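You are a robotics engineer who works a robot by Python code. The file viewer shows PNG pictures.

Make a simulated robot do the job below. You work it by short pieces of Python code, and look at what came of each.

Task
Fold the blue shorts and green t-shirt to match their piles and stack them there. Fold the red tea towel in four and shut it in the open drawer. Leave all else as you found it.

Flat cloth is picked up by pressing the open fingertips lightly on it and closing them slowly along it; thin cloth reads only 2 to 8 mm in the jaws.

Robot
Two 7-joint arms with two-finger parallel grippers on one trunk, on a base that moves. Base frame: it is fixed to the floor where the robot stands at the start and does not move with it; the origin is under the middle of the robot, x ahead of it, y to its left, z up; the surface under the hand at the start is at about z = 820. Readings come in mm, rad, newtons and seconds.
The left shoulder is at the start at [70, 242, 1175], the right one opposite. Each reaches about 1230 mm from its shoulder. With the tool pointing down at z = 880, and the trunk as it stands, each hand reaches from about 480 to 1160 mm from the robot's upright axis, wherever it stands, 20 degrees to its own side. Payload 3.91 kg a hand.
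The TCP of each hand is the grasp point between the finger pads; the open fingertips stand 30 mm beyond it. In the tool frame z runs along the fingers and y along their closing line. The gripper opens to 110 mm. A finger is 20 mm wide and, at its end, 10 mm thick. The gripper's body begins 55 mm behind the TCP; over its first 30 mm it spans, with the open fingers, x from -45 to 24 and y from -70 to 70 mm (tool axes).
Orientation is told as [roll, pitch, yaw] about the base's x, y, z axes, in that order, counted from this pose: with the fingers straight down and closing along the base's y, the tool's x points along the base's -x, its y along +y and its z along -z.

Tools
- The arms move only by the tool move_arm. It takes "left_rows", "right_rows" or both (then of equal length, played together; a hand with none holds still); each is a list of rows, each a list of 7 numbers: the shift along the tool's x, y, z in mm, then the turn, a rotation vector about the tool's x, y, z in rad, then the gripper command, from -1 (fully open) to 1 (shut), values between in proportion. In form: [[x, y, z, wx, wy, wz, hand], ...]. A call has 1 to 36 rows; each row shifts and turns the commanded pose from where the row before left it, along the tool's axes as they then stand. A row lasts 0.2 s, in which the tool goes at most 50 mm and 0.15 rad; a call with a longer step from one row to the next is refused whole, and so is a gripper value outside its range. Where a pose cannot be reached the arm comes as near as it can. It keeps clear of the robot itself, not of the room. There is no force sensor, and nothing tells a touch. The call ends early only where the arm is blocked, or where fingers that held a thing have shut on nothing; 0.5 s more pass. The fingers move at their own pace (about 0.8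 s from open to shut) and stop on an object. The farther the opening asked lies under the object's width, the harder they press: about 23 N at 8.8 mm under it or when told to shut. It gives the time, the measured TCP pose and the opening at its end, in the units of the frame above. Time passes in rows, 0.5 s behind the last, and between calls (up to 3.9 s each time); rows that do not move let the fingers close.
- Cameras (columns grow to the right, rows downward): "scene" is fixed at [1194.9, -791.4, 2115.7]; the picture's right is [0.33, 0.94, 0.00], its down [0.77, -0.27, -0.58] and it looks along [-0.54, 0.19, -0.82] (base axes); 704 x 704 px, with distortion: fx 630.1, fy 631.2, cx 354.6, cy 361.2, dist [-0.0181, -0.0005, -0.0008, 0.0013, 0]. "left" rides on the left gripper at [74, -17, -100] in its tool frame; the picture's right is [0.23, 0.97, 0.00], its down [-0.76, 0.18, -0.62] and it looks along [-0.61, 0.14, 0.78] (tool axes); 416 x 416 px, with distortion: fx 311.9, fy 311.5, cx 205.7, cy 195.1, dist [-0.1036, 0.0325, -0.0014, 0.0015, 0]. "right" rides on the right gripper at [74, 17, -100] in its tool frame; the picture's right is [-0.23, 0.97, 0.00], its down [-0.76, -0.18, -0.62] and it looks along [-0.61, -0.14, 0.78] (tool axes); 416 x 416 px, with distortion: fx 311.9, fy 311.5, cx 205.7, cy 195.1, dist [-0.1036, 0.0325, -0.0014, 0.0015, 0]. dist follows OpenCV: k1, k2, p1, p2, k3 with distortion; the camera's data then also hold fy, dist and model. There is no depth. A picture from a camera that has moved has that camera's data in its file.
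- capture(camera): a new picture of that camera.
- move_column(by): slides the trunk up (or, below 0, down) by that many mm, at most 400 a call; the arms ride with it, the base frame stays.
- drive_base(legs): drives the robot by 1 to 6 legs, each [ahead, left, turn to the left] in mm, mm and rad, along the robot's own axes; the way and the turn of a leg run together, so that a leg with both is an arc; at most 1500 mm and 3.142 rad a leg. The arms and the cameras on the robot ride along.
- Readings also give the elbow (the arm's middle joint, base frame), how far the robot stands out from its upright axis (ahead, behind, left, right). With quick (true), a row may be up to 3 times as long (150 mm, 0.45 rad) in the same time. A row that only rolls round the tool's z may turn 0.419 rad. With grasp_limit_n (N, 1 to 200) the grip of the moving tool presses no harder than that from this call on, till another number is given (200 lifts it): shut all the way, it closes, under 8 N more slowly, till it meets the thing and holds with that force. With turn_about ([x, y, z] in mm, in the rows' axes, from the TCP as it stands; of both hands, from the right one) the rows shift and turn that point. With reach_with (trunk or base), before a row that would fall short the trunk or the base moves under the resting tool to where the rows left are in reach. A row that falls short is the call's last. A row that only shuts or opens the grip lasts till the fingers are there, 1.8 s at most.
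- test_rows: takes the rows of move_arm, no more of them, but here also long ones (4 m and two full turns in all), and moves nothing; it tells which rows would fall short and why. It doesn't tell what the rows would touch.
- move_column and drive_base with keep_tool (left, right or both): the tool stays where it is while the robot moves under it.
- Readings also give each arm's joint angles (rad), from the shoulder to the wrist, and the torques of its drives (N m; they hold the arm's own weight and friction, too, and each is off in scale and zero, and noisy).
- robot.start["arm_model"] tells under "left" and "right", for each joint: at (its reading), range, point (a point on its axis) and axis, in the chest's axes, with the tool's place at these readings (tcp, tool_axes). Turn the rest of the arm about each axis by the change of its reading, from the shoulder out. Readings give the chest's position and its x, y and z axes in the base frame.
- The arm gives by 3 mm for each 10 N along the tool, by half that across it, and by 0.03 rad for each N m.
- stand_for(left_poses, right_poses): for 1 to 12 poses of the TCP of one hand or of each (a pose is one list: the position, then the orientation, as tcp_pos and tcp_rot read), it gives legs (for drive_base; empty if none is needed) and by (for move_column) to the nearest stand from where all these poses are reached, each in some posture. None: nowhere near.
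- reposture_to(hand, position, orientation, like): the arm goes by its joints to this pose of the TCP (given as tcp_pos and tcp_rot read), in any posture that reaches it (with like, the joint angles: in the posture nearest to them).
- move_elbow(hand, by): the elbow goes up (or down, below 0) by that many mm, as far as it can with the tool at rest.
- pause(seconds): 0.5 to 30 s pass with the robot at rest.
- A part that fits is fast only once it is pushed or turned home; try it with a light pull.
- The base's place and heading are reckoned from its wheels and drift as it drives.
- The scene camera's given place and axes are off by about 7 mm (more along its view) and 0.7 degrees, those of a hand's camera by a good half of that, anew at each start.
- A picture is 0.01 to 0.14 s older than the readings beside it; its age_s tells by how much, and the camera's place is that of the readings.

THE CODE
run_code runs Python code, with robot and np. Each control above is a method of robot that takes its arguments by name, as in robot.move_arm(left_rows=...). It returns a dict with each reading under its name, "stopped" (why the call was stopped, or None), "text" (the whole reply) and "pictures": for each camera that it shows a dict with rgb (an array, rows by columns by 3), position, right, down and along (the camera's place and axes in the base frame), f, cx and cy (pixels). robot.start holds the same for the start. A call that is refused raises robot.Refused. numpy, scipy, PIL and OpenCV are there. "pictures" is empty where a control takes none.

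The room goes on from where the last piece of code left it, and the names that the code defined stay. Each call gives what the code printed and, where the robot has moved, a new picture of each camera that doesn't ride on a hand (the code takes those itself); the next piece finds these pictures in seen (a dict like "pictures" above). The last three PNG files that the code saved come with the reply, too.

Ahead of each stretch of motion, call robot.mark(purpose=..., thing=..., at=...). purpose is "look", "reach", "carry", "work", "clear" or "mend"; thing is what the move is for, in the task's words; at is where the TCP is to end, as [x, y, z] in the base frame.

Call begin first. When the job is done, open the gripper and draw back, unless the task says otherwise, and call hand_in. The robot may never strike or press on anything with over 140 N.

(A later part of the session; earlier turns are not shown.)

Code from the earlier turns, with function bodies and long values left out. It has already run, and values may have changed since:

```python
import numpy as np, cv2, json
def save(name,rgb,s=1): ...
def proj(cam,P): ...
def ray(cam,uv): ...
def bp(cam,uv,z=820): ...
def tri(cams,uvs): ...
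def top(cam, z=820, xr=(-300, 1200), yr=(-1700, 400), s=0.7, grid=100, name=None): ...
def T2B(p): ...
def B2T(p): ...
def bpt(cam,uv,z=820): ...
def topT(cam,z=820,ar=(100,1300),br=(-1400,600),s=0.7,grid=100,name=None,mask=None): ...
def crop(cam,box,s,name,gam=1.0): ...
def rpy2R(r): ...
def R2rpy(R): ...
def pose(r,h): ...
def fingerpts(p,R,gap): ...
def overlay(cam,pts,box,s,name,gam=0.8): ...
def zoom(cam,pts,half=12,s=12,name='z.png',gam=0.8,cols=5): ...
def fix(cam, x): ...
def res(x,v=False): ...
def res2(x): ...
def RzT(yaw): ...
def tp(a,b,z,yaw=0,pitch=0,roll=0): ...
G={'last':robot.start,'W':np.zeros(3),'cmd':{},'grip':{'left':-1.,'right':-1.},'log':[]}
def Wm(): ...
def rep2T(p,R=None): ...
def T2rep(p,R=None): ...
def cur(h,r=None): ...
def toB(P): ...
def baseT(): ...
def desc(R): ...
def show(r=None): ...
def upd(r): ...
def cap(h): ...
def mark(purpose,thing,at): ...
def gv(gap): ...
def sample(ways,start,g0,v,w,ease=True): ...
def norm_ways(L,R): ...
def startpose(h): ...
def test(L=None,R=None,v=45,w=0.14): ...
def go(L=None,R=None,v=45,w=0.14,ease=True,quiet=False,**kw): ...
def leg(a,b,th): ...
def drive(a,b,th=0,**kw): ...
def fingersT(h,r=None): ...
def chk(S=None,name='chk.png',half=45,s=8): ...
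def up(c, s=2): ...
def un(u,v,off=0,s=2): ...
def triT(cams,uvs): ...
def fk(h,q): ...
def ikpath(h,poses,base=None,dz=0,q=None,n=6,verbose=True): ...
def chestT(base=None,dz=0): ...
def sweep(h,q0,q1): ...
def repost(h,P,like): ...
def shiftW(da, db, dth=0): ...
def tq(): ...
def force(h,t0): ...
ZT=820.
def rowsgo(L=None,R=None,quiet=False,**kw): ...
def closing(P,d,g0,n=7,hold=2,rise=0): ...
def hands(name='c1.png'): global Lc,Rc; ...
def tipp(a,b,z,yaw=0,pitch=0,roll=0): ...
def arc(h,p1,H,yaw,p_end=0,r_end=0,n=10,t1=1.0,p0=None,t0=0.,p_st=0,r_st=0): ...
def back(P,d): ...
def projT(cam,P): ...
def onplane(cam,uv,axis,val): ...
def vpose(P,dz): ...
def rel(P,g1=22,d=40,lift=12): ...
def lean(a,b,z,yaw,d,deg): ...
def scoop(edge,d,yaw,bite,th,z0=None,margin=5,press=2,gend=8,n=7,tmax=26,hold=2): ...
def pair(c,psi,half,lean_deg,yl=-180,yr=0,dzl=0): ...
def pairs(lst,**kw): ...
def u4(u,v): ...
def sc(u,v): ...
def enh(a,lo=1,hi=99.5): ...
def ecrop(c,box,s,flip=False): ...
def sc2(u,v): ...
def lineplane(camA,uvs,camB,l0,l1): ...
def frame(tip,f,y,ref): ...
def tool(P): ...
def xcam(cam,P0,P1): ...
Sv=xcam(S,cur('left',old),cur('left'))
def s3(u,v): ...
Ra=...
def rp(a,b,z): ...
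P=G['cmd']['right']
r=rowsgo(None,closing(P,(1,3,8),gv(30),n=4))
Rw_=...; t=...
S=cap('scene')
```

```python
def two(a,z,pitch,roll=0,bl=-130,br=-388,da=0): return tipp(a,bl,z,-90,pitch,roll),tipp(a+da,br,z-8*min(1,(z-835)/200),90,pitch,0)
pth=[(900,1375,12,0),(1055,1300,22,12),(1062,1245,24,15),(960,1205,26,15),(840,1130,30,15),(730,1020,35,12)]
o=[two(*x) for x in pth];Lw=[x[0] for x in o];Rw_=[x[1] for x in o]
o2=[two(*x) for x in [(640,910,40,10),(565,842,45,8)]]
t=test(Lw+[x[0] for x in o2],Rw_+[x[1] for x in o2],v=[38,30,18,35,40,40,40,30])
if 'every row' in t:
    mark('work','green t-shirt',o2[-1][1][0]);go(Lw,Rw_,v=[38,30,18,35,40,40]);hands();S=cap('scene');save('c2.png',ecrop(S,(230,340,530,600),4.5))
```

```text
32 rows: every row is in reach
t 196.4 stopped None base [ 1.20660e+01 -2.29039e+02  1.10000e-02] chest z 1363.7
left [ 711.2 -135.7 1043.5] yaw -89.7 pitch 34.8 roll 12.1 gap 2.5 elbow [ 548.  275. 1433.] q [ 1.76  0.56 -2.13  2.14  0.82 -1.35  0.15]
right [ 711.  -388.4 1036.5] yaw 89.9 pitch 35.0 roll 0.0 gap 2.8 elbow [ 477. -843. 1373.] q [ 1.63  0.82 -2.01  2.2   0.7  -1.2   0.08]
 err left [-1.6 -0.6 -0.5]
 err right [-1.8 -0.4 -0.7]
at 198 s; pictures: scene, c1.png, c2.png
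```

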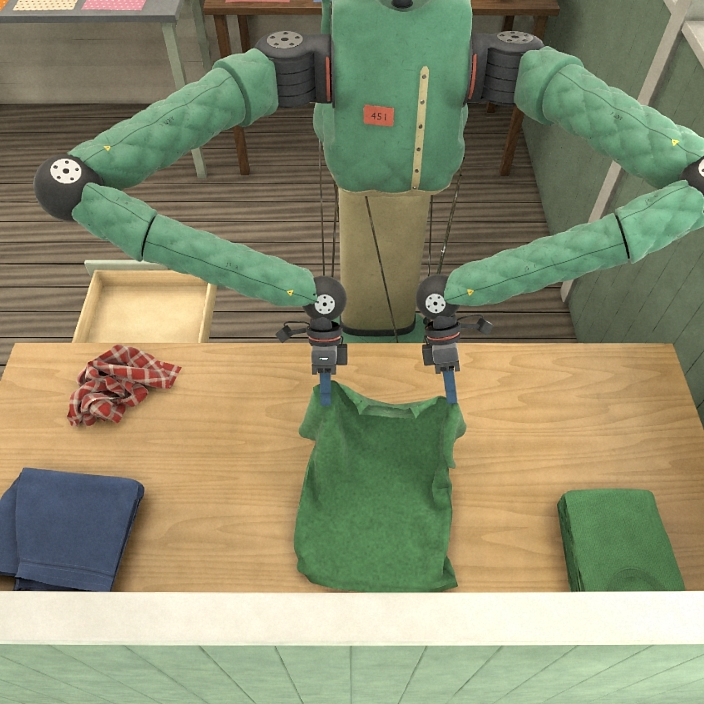

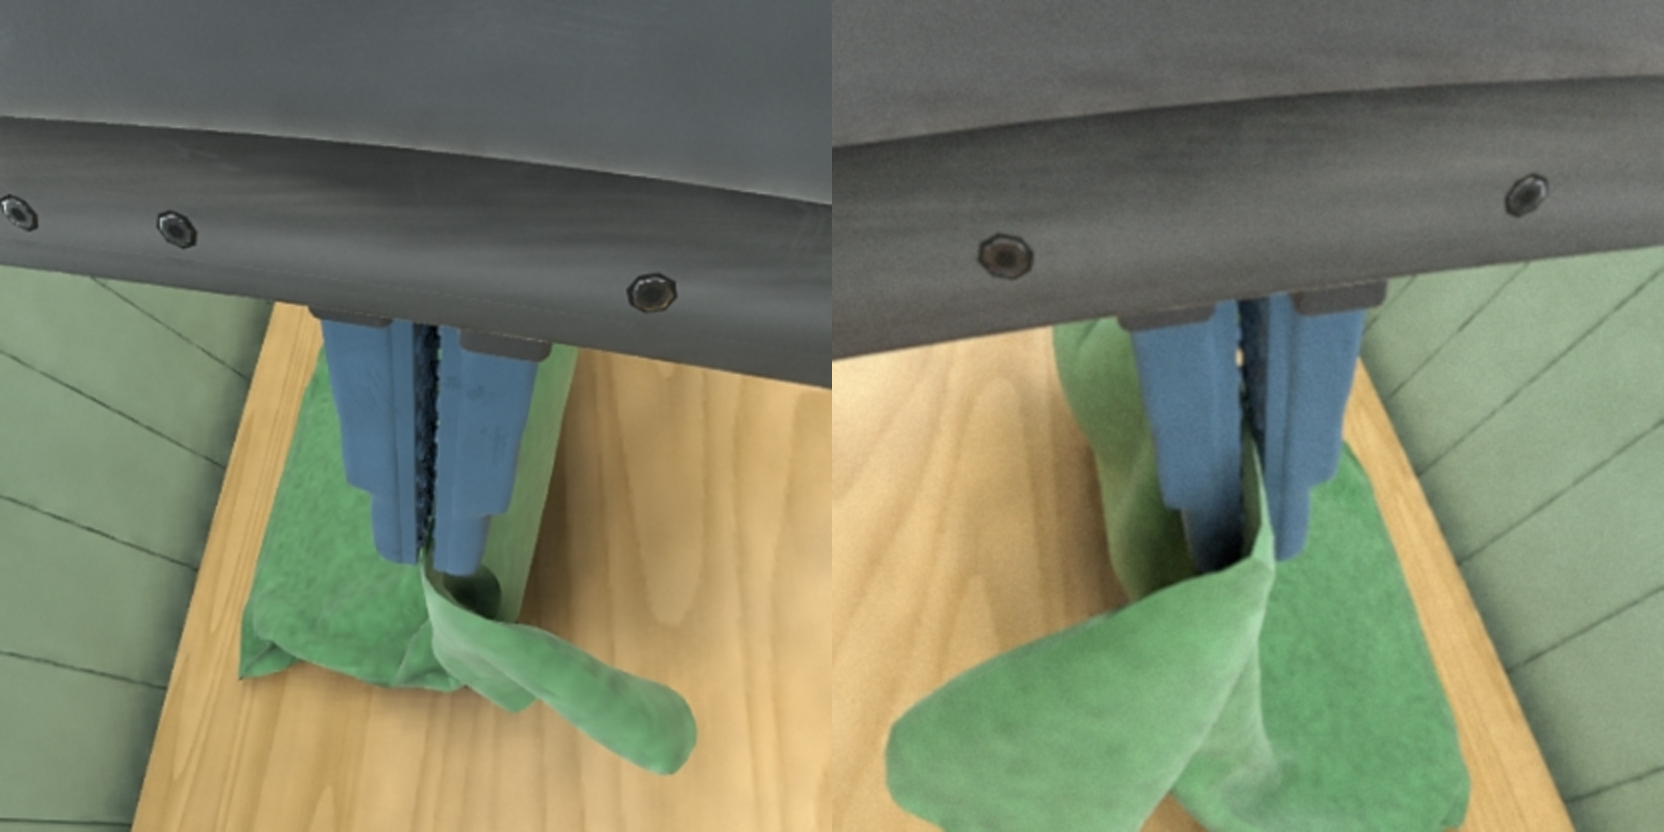

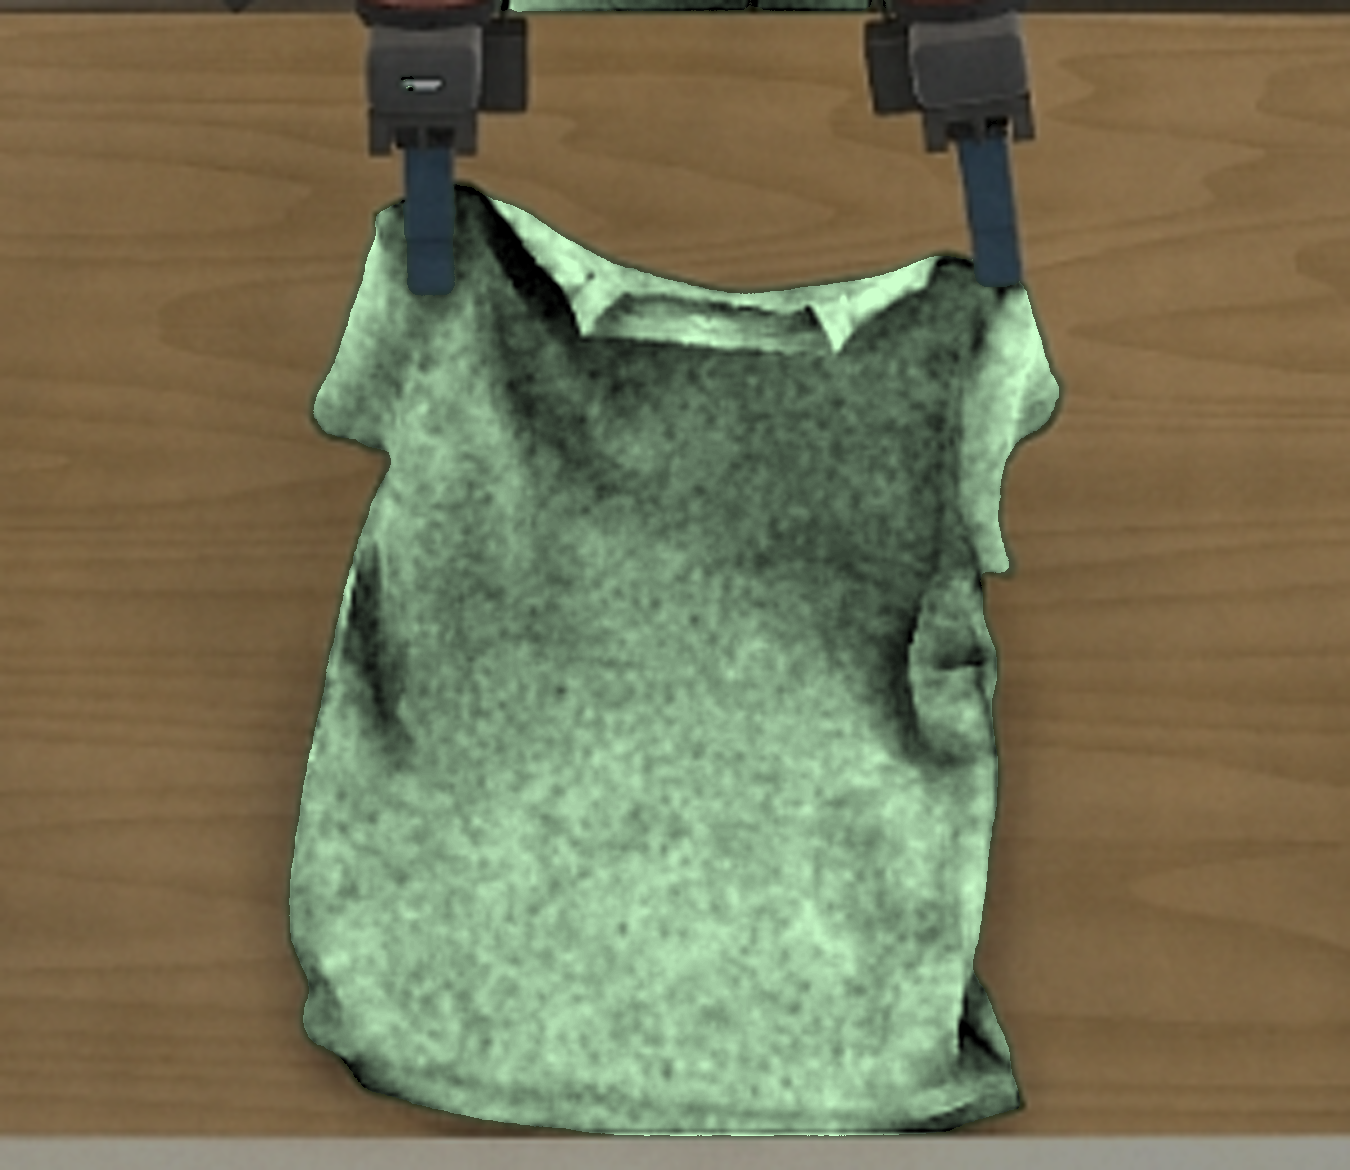

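```python
Lw=[tipp(700,-128,985,-100,-6,28)];Rw_=[tipp(700,-390,978,98,-6,-8)]
t=test(Lw,Rw_)
if 'every row' in t:
    go(Lw,Rw_,w=0.12);hands();S=cap('scene');save('c2.png',ecrop(S,(230,340,530,600),4.5))
```

```text
7 rows: every row is in reach
t 200.2 stopped None base [ 1.20660e+01 -2.29039e+02  1.10000e-02] chest z 1363.0
left [ 701.4 -142.6 1011.1] yaw -100.0 pitch -5.9 roll 28.1 gap 2.5 elbow [ 586.  192. 1426.] q [ 1.73  0.39 -2.12  1.82  1.6  -1.57 -0.34]
right [ 701.3 -386.2 1007.7] yaw 98.3 pitch -6.0 roll -7.8 gap 2.8 elbow [ 524. -784. 1394.] q [ 1.68  0.68 -2.02  1.93  1.56 -1.34 -0.48]
 err left [-1.7 -0.6 -0.2]
 err right [-1.8 -0.3  0.2]
at 201 s; pictures: scene, c1.png, c2.png
```

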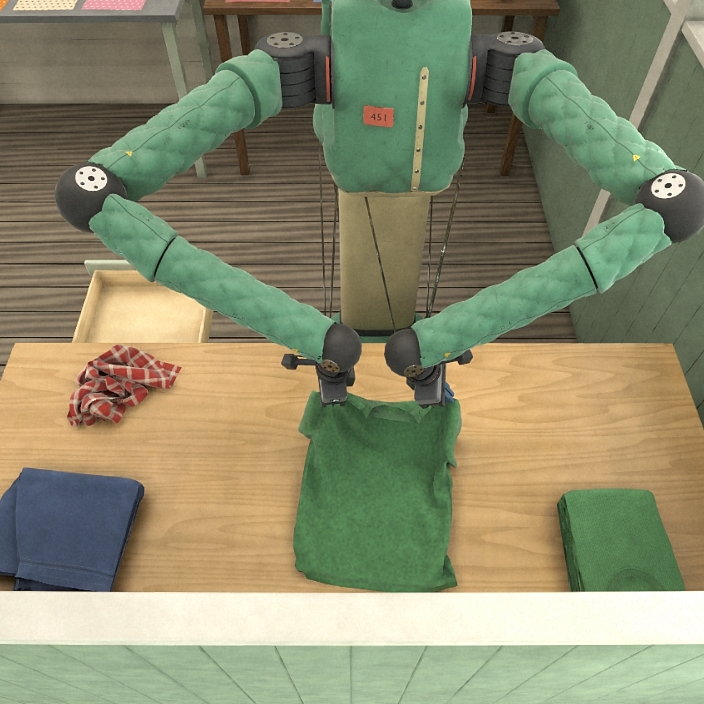

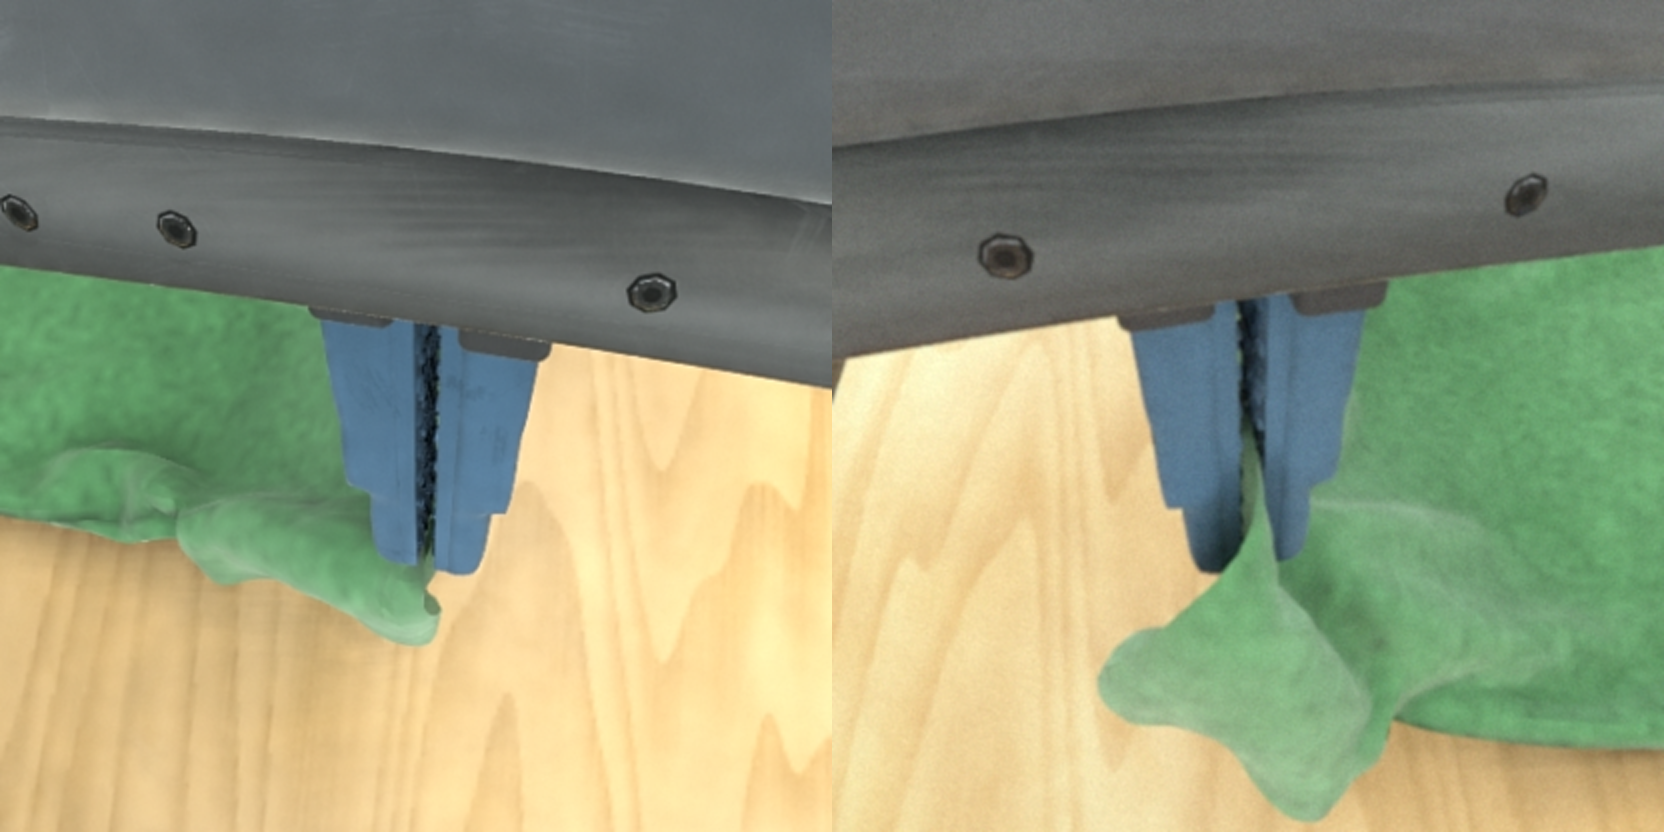

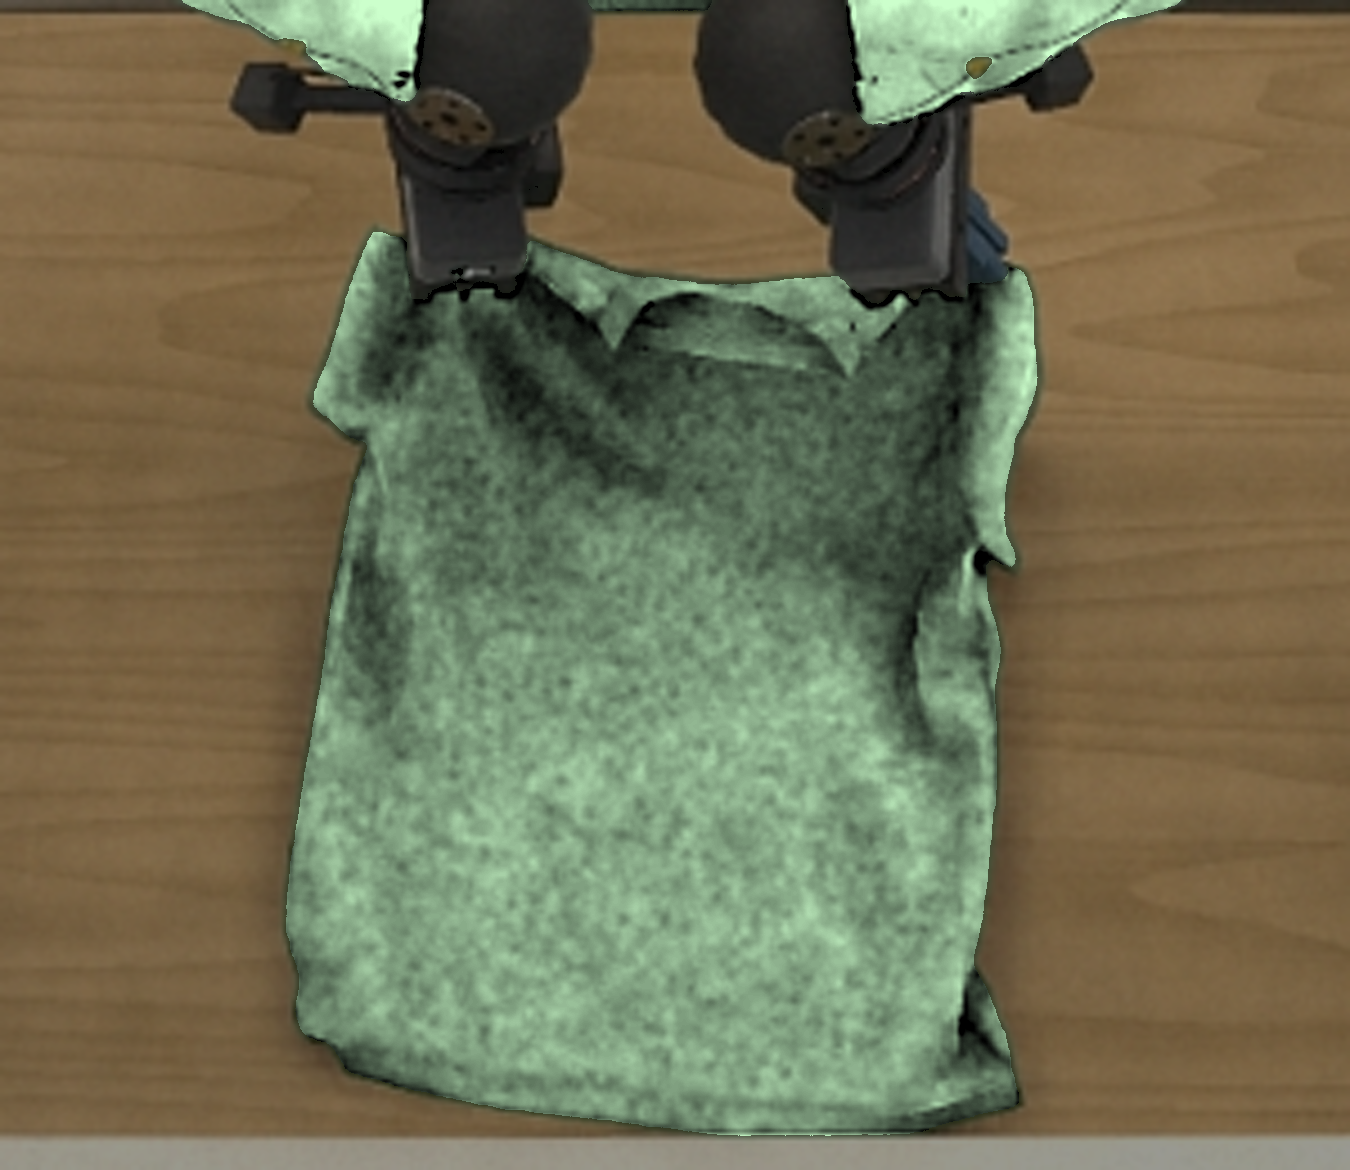

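```python
Lw=[tipp(660,-112,925,-98,0,20),tipp(610,-135,880,-94,18,10),tipp(570,-135,850,-90,36,3),tipp(548,-128,835,-90,45,0)]
Rw_=[tipp(660,-372,945,96,0,-6),tipp(615,-398,895,94,18,-3),tipp(578,-396,852,90,36,0),tipp(556,-388,835,90,45,0)]
t=test(Lw,Rw_,v=30)
if 'every row' in t:
    go(Lw,Rw_,v=30);hands();S=cap('scene');save('c2.png',ecrop(S,(230,340,530,600),4.5))
```

```text
10 rows: every row is in reach
t 203.3 stopped None base [ 1.20660e+01 -2.29039e+02  1.10000e-02] chest z 1362.9
left [ 525.9 -128.1  856.1] yaw -89.7 pitch 44.7 roll 0.1 gap 2.5 elbow [ 506.  309. 1208.] q [ 1.27  0.63 -2.22  2.29  0.06 -1.52  0.51]
right [ 533.2 -388.4  856.2] yaw 89.9 pitch 44.6 roll -0.3 gap 2.8 elbow [ 463. -830. 1218.] q [ 1.26  0.78 -2.2   2.31 -0.   -1.43  0.44]
 err left [-0.9 -0.1 -0.1]
 err right [-1.6 -0.4 -0. ]
at 204 s; pictures: scene, c1.png, c2.png
```

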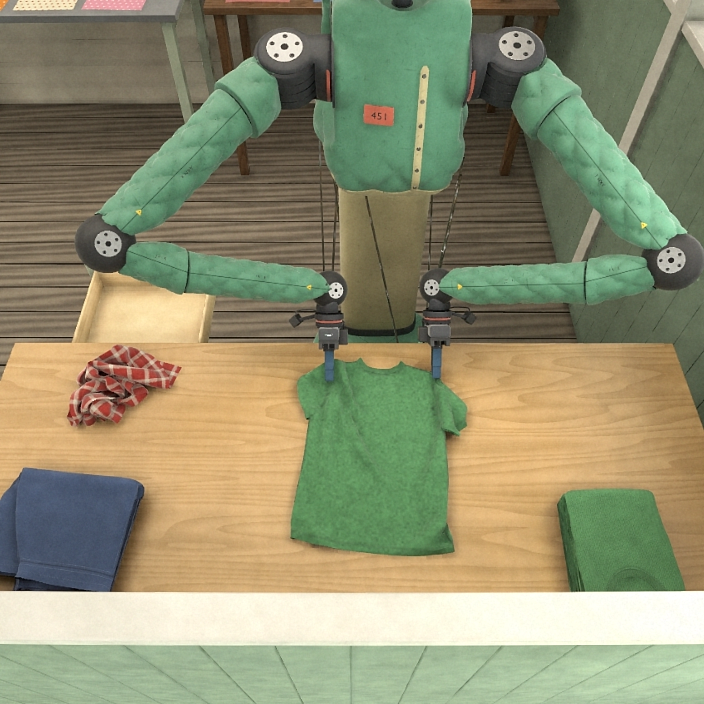

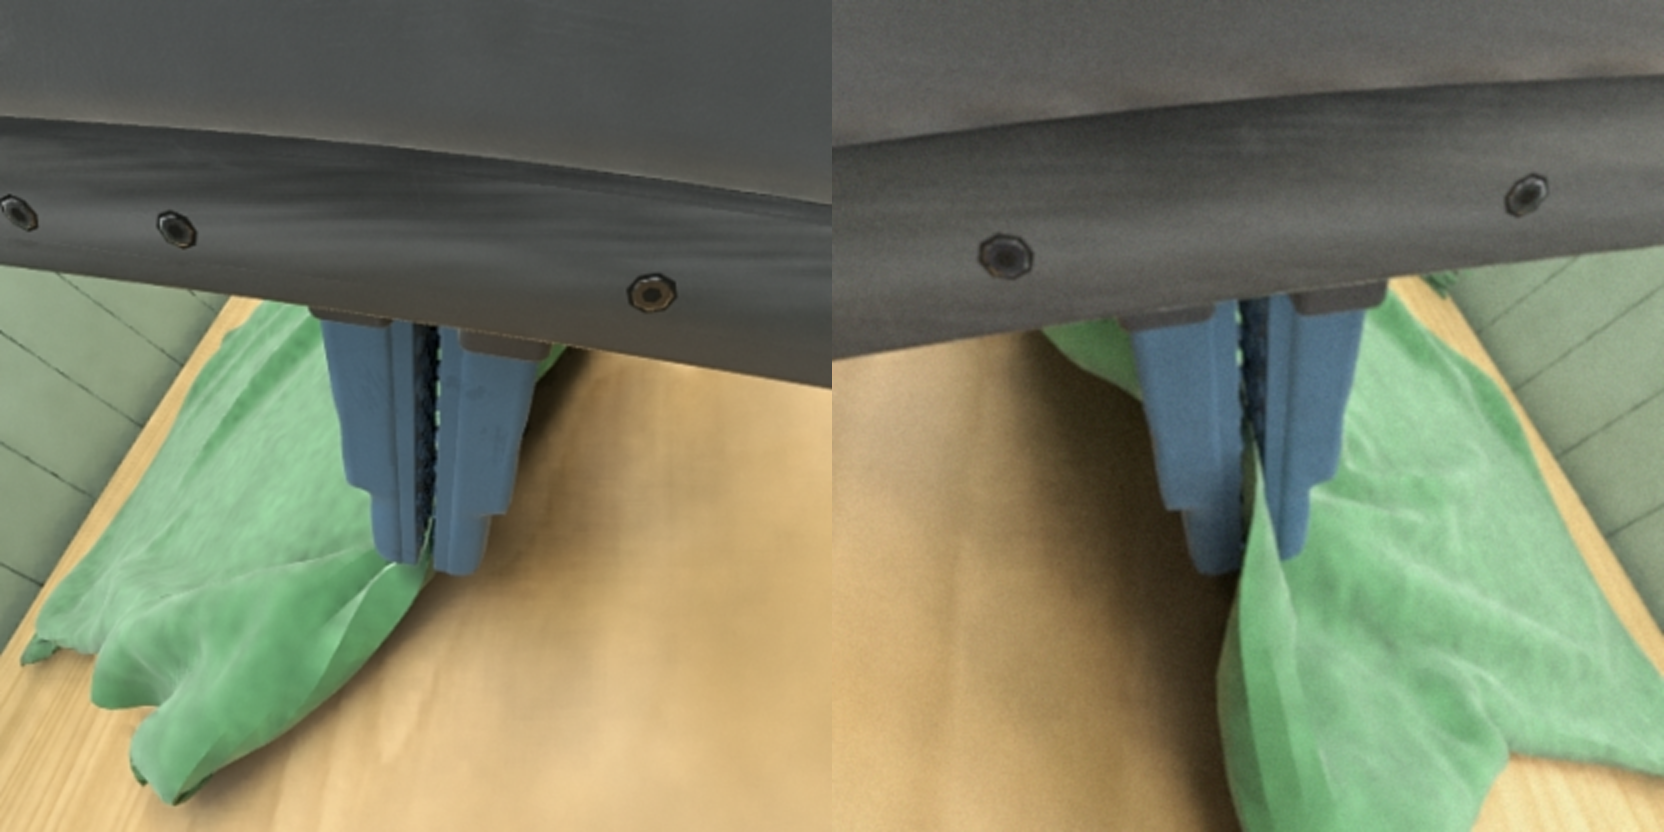

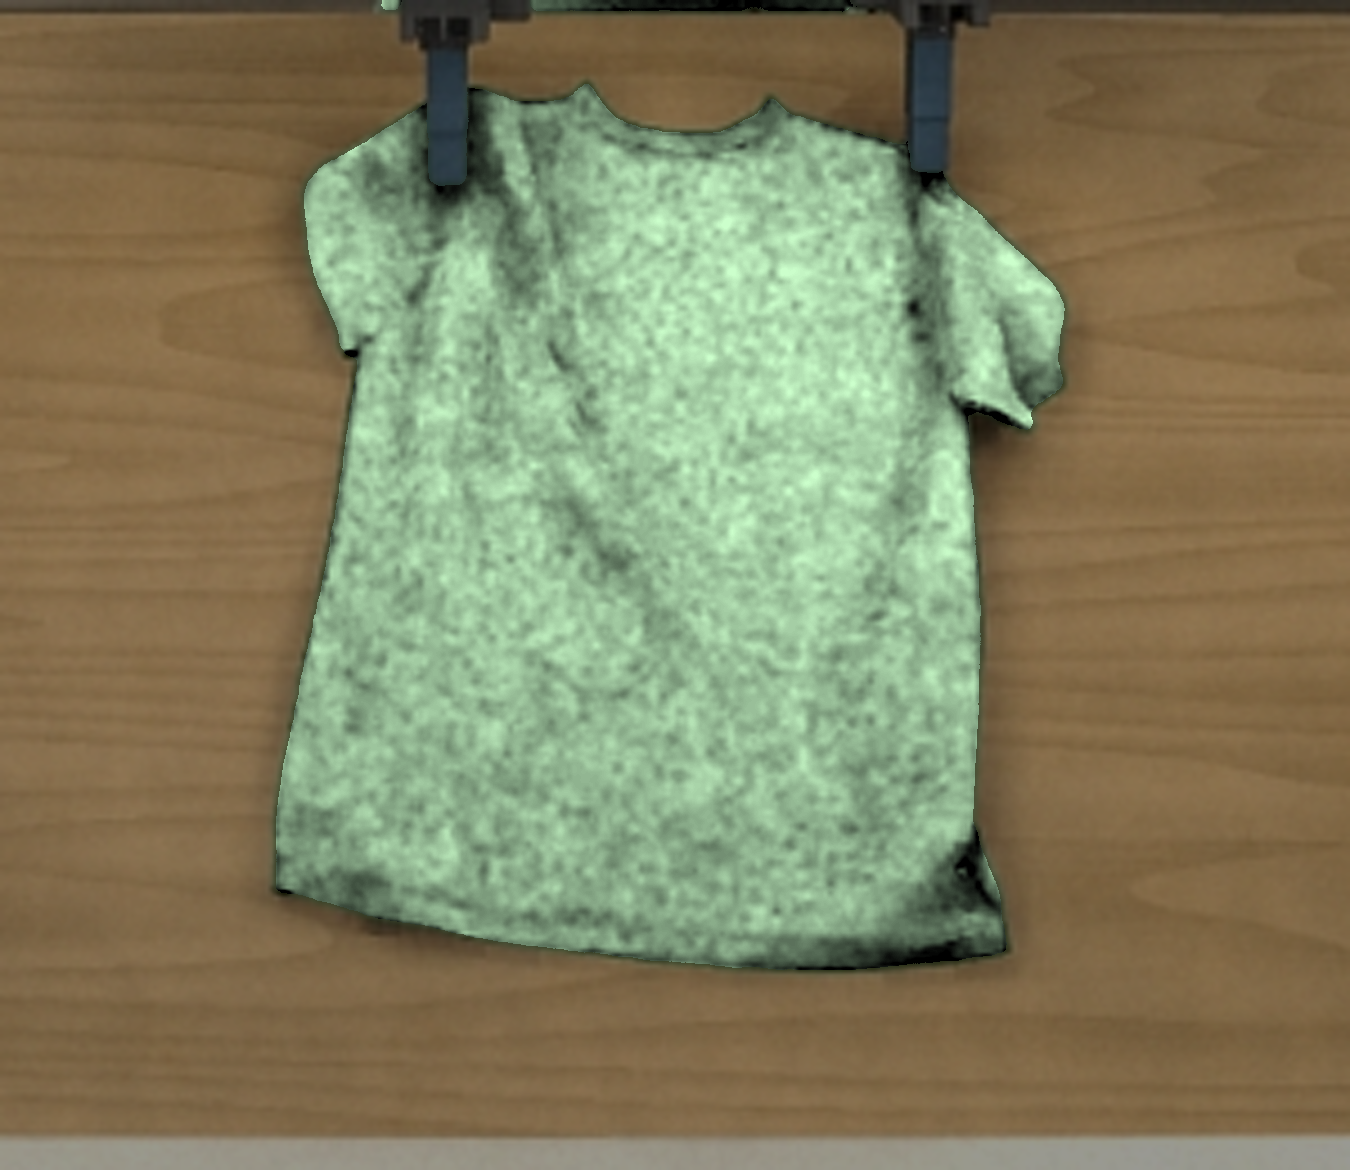

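```python
Pl=tipp(546,-127,832,-90,45,0);Pr=tipp(566,-394,832,92,48,0)
Lw=[Pl,(back(Pl,3),gv(20)),(tipp(515,-127,850,-90,45),gv(26)),(tipp(520,-80,950,-90,20),gv(50))]
Rw_=[Pr,(back(Pr,3),gv(20)),(tipp(512,-394,856,92,46),gv(26)),(tipp(520,-440,950,90,20),gv(50))]
t=test(Lw,Rw_,v=[10,1.3,16,35])
if 'every row' in t:
    mark('clear','green t-shirt',Rw_[-1][0][0]);go(Lw,Rw_,v=[10,1.3,16,35]);hands();S=cap('scene')
    im=topT(S,ZT+4,(430,1050),(-560,40),2.2,50,name='top.png');save('c2.png',enh(topT(S,ZT+4,(430,1050),(-560,40),2.2,0)))
```

```text
12 rows: every row is in reach
t 207.0 stopped None base [ 1.20660e+01 -2.29039e+02  1.10000e-02] chest z 1362.9
left [507.9 -80.3 978.1] yaw -90.1 pitch 20.2 roll 0.2 gap 50.0 elbow [ 463.  393. 1321.] q [ 1.5   0.83 -2.06  2.46  0.74 -1.34  0.22]
right [ 508.4 -440.5  978. ] yaw 90.1 pitch 19.8 roll 0.0 gap 49.8 elbow [ 397. -912. 1322.] q [ 1.49  1.02 -2.06  2.48  0.72 -1.29  0.09]
 err left [-1.8 -0.3 -0.1]
 err right [-1.3 -0.5 -0.2]
at 207 s; pictures: scene, c1.png, top.png, c2.png
```

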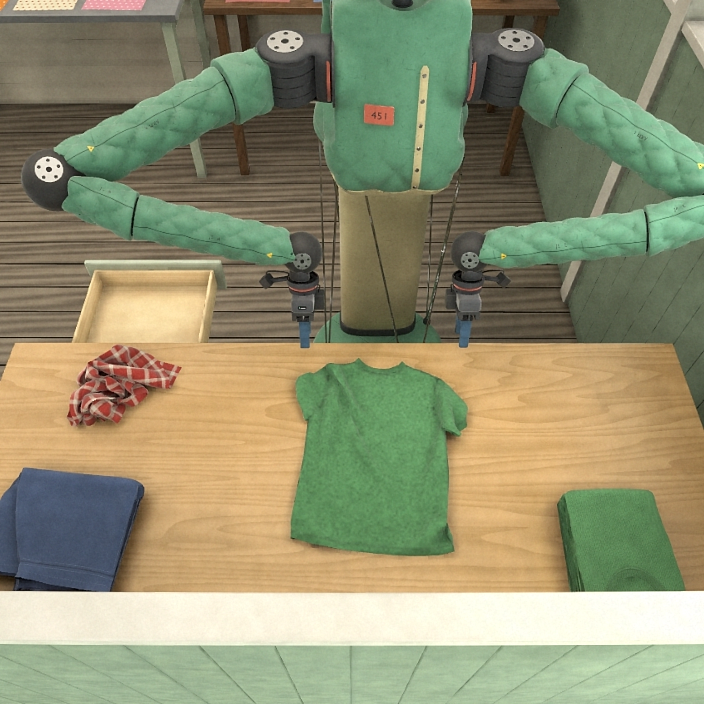

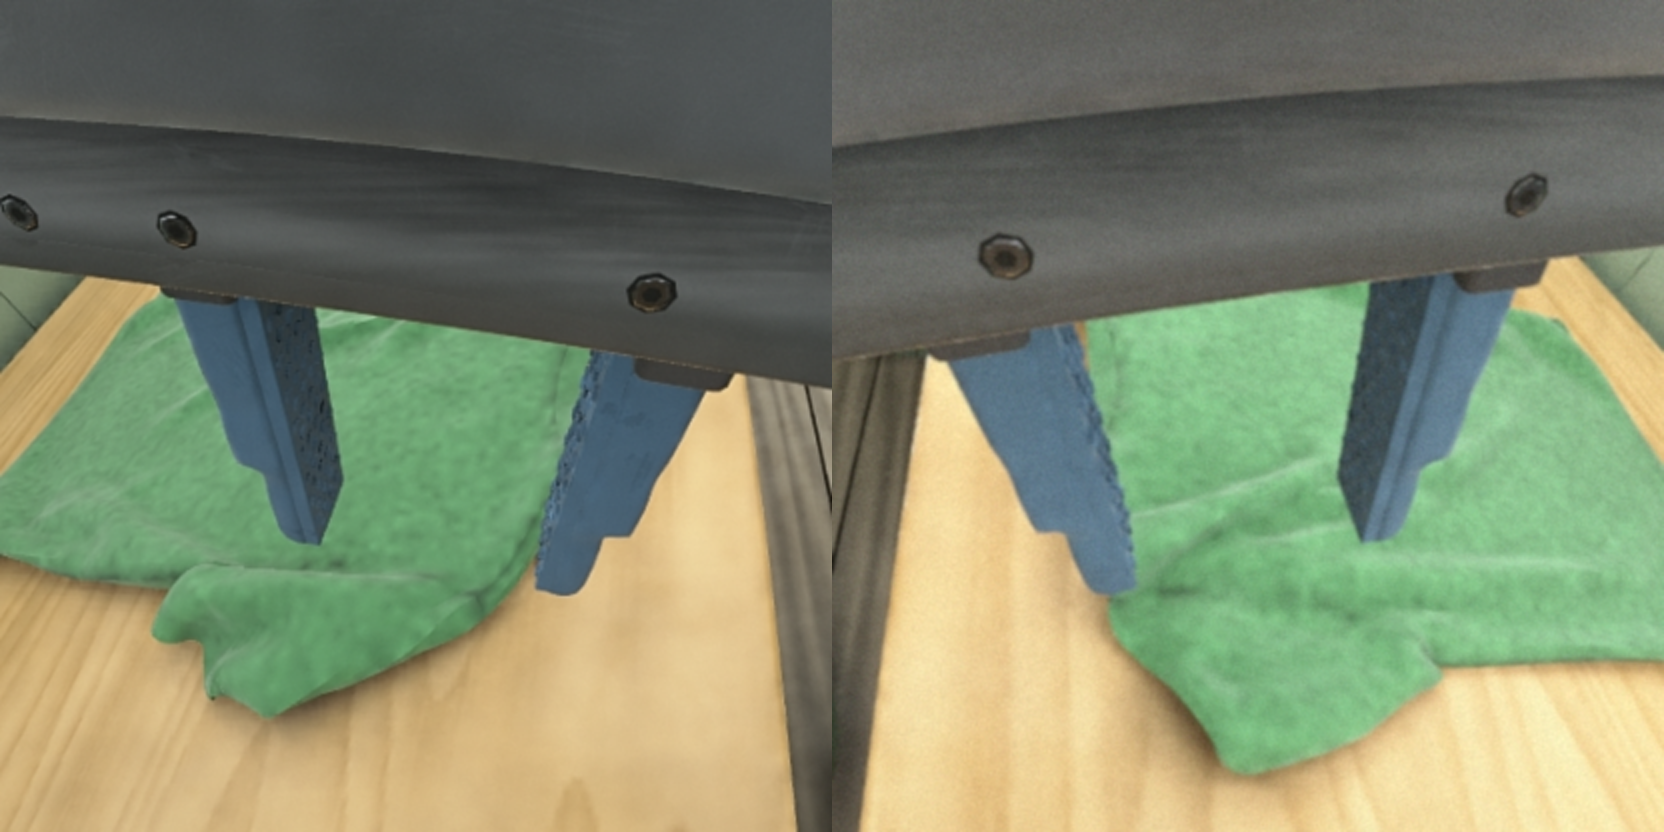

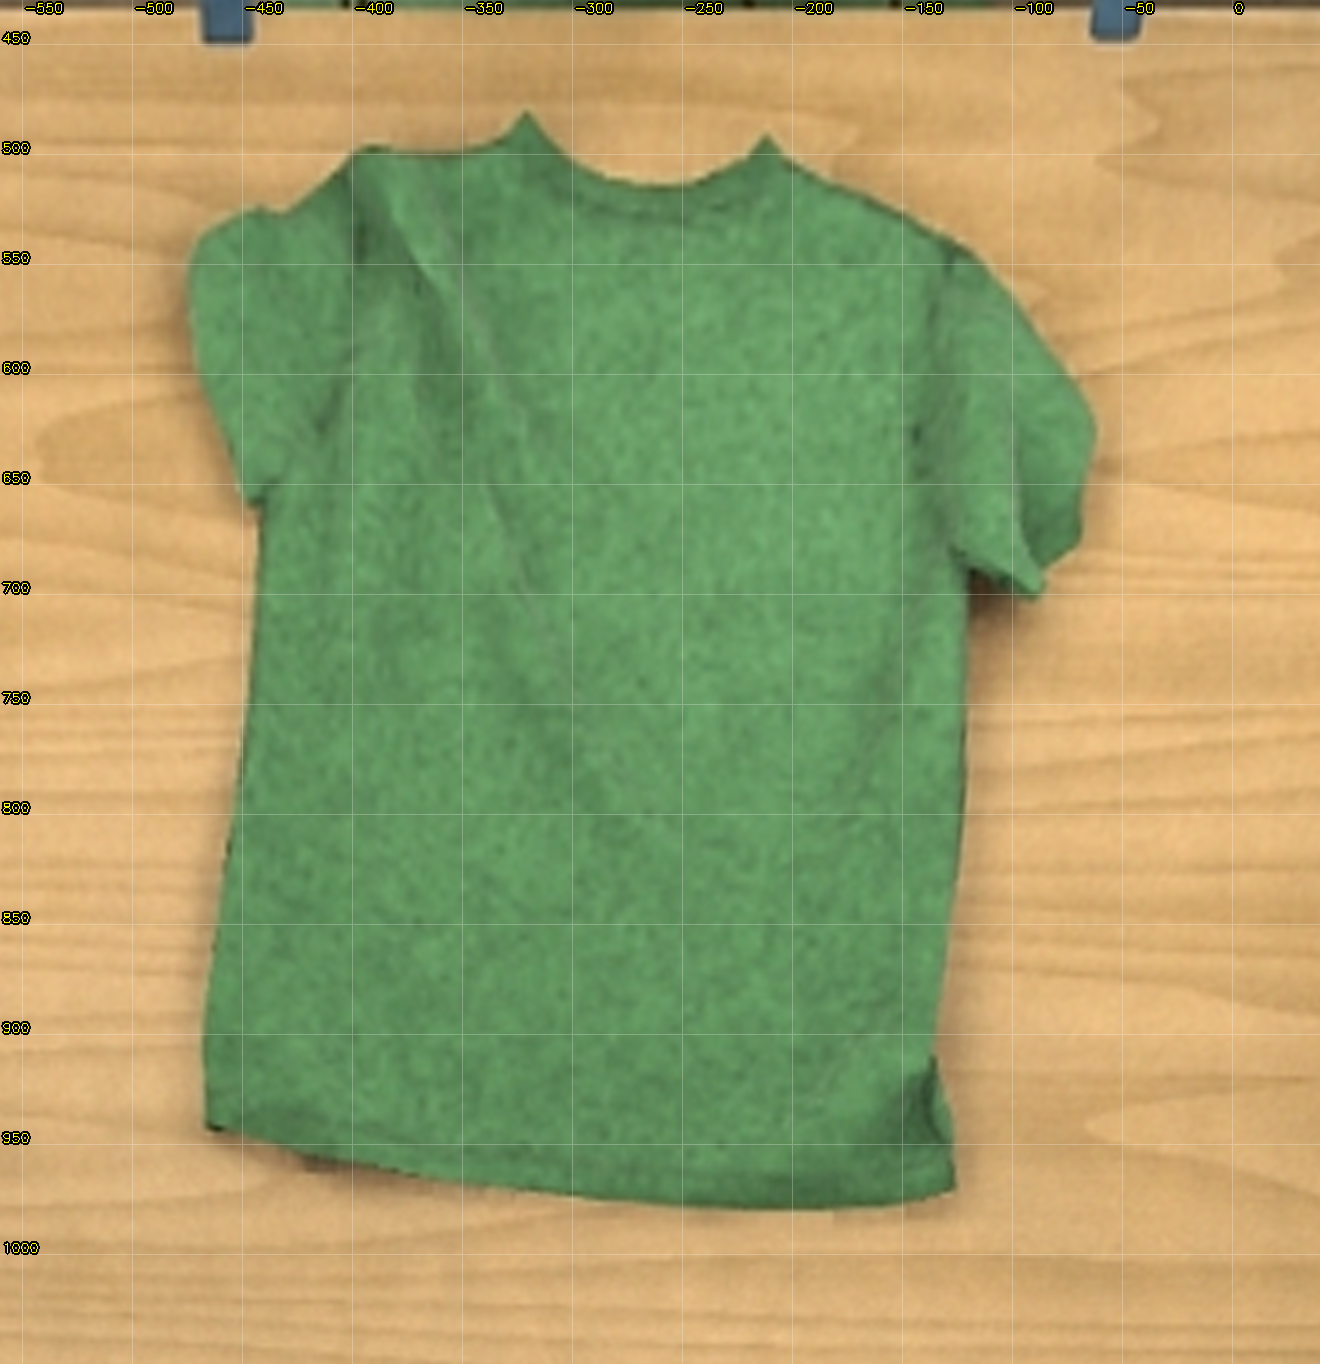

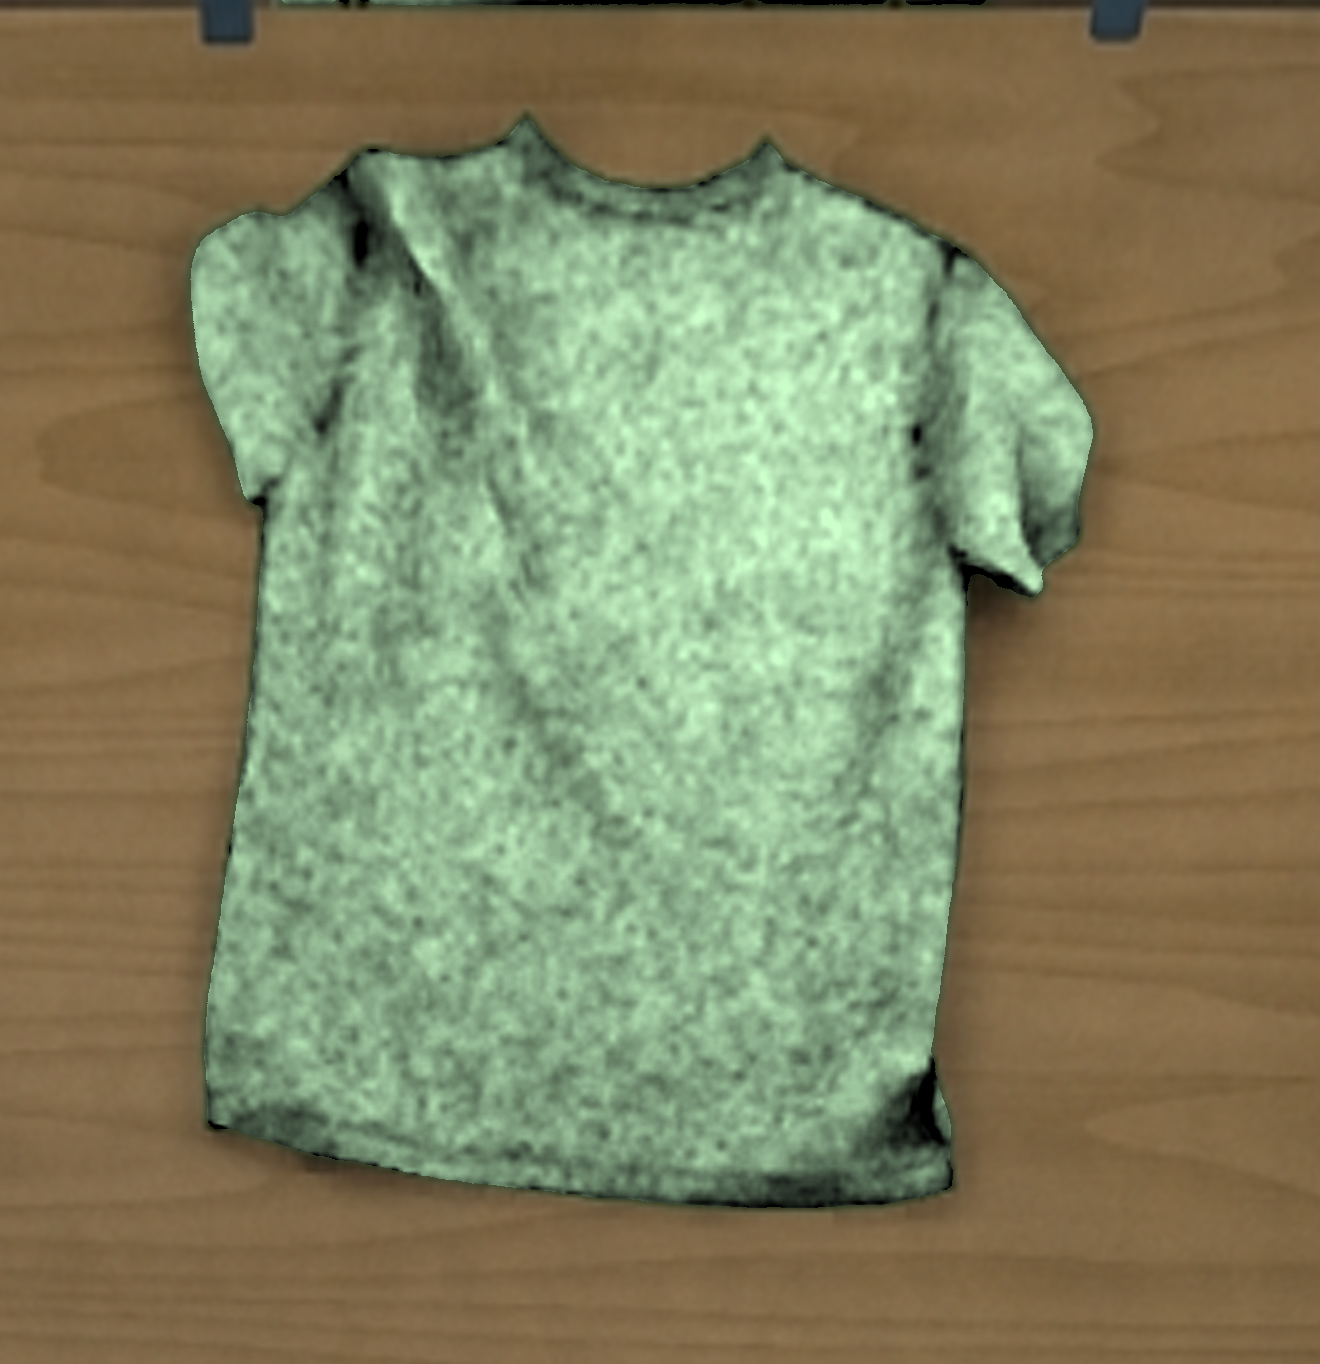

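```python
nrm=np.array([0.062,0.998])
Pl,gl,Lr=scoop((905,-467),nrm,-183.5,26,2.5,gend=4,n=6,tmax=14,margin=7);Pr,gr,Rr=scoop((577,-474),nrm,-3.5,28,5,gend=6,n=6,tmax=18,margin=7)
Lw=[(tipp(760,-300,930,-140,5),gl),(vpose(Pl,40),gl)];Rw_=[(tipp(545,-450,915,45,8),gr),(vpose(Pr,40),gr)]
t=test(Lw+[Pl,lean(908,-347,835,-183.5,-nrm,50)],Rw_+[Pr,lean(585,-300,835,-3.5,-nrm,50)])
if 'every row' in t:
    mark('reach','green t-shirt',Pr[0]);go(Lw,Rw_);hands()
    a=topT(Lc,ZT+4,(820,1000),(-540,-360),4,20);b=topT(Rc,ZT+6,(490,670),(-540,-360),4,20);save('c2.png',np.hstack([a,b]))
```

```text
23 rows: every row is in reach
t 210.6 stopped None base [ 1.20660e+01 -2.29039e+02  1.10000e-02] chest z 1363.2
left [ 904.9 -459.1  888.6] yaw 176.6 pitch 0.3 roll 3.8 gap 32.8 elbow [ 599.  -99. 1257.] q [ 1.39 -0.15 -1.91  0.82  1.61 -1.26 -2.21]
right [ 576.  -467.2  890.5] yaw -3.5 pitch 0.2 roll 6.7 gap 34.8 elbow [ 376. -916. 1259.] q [ 1.25  1.03 -1.81  2.16  1.16 -1.14  1.28]
 err left [-0.6  0.2 -0.8]
 err right [-1.4 -0.2 -0.2]
at 211 s; pictures: scene, c1.png, c2.png
```

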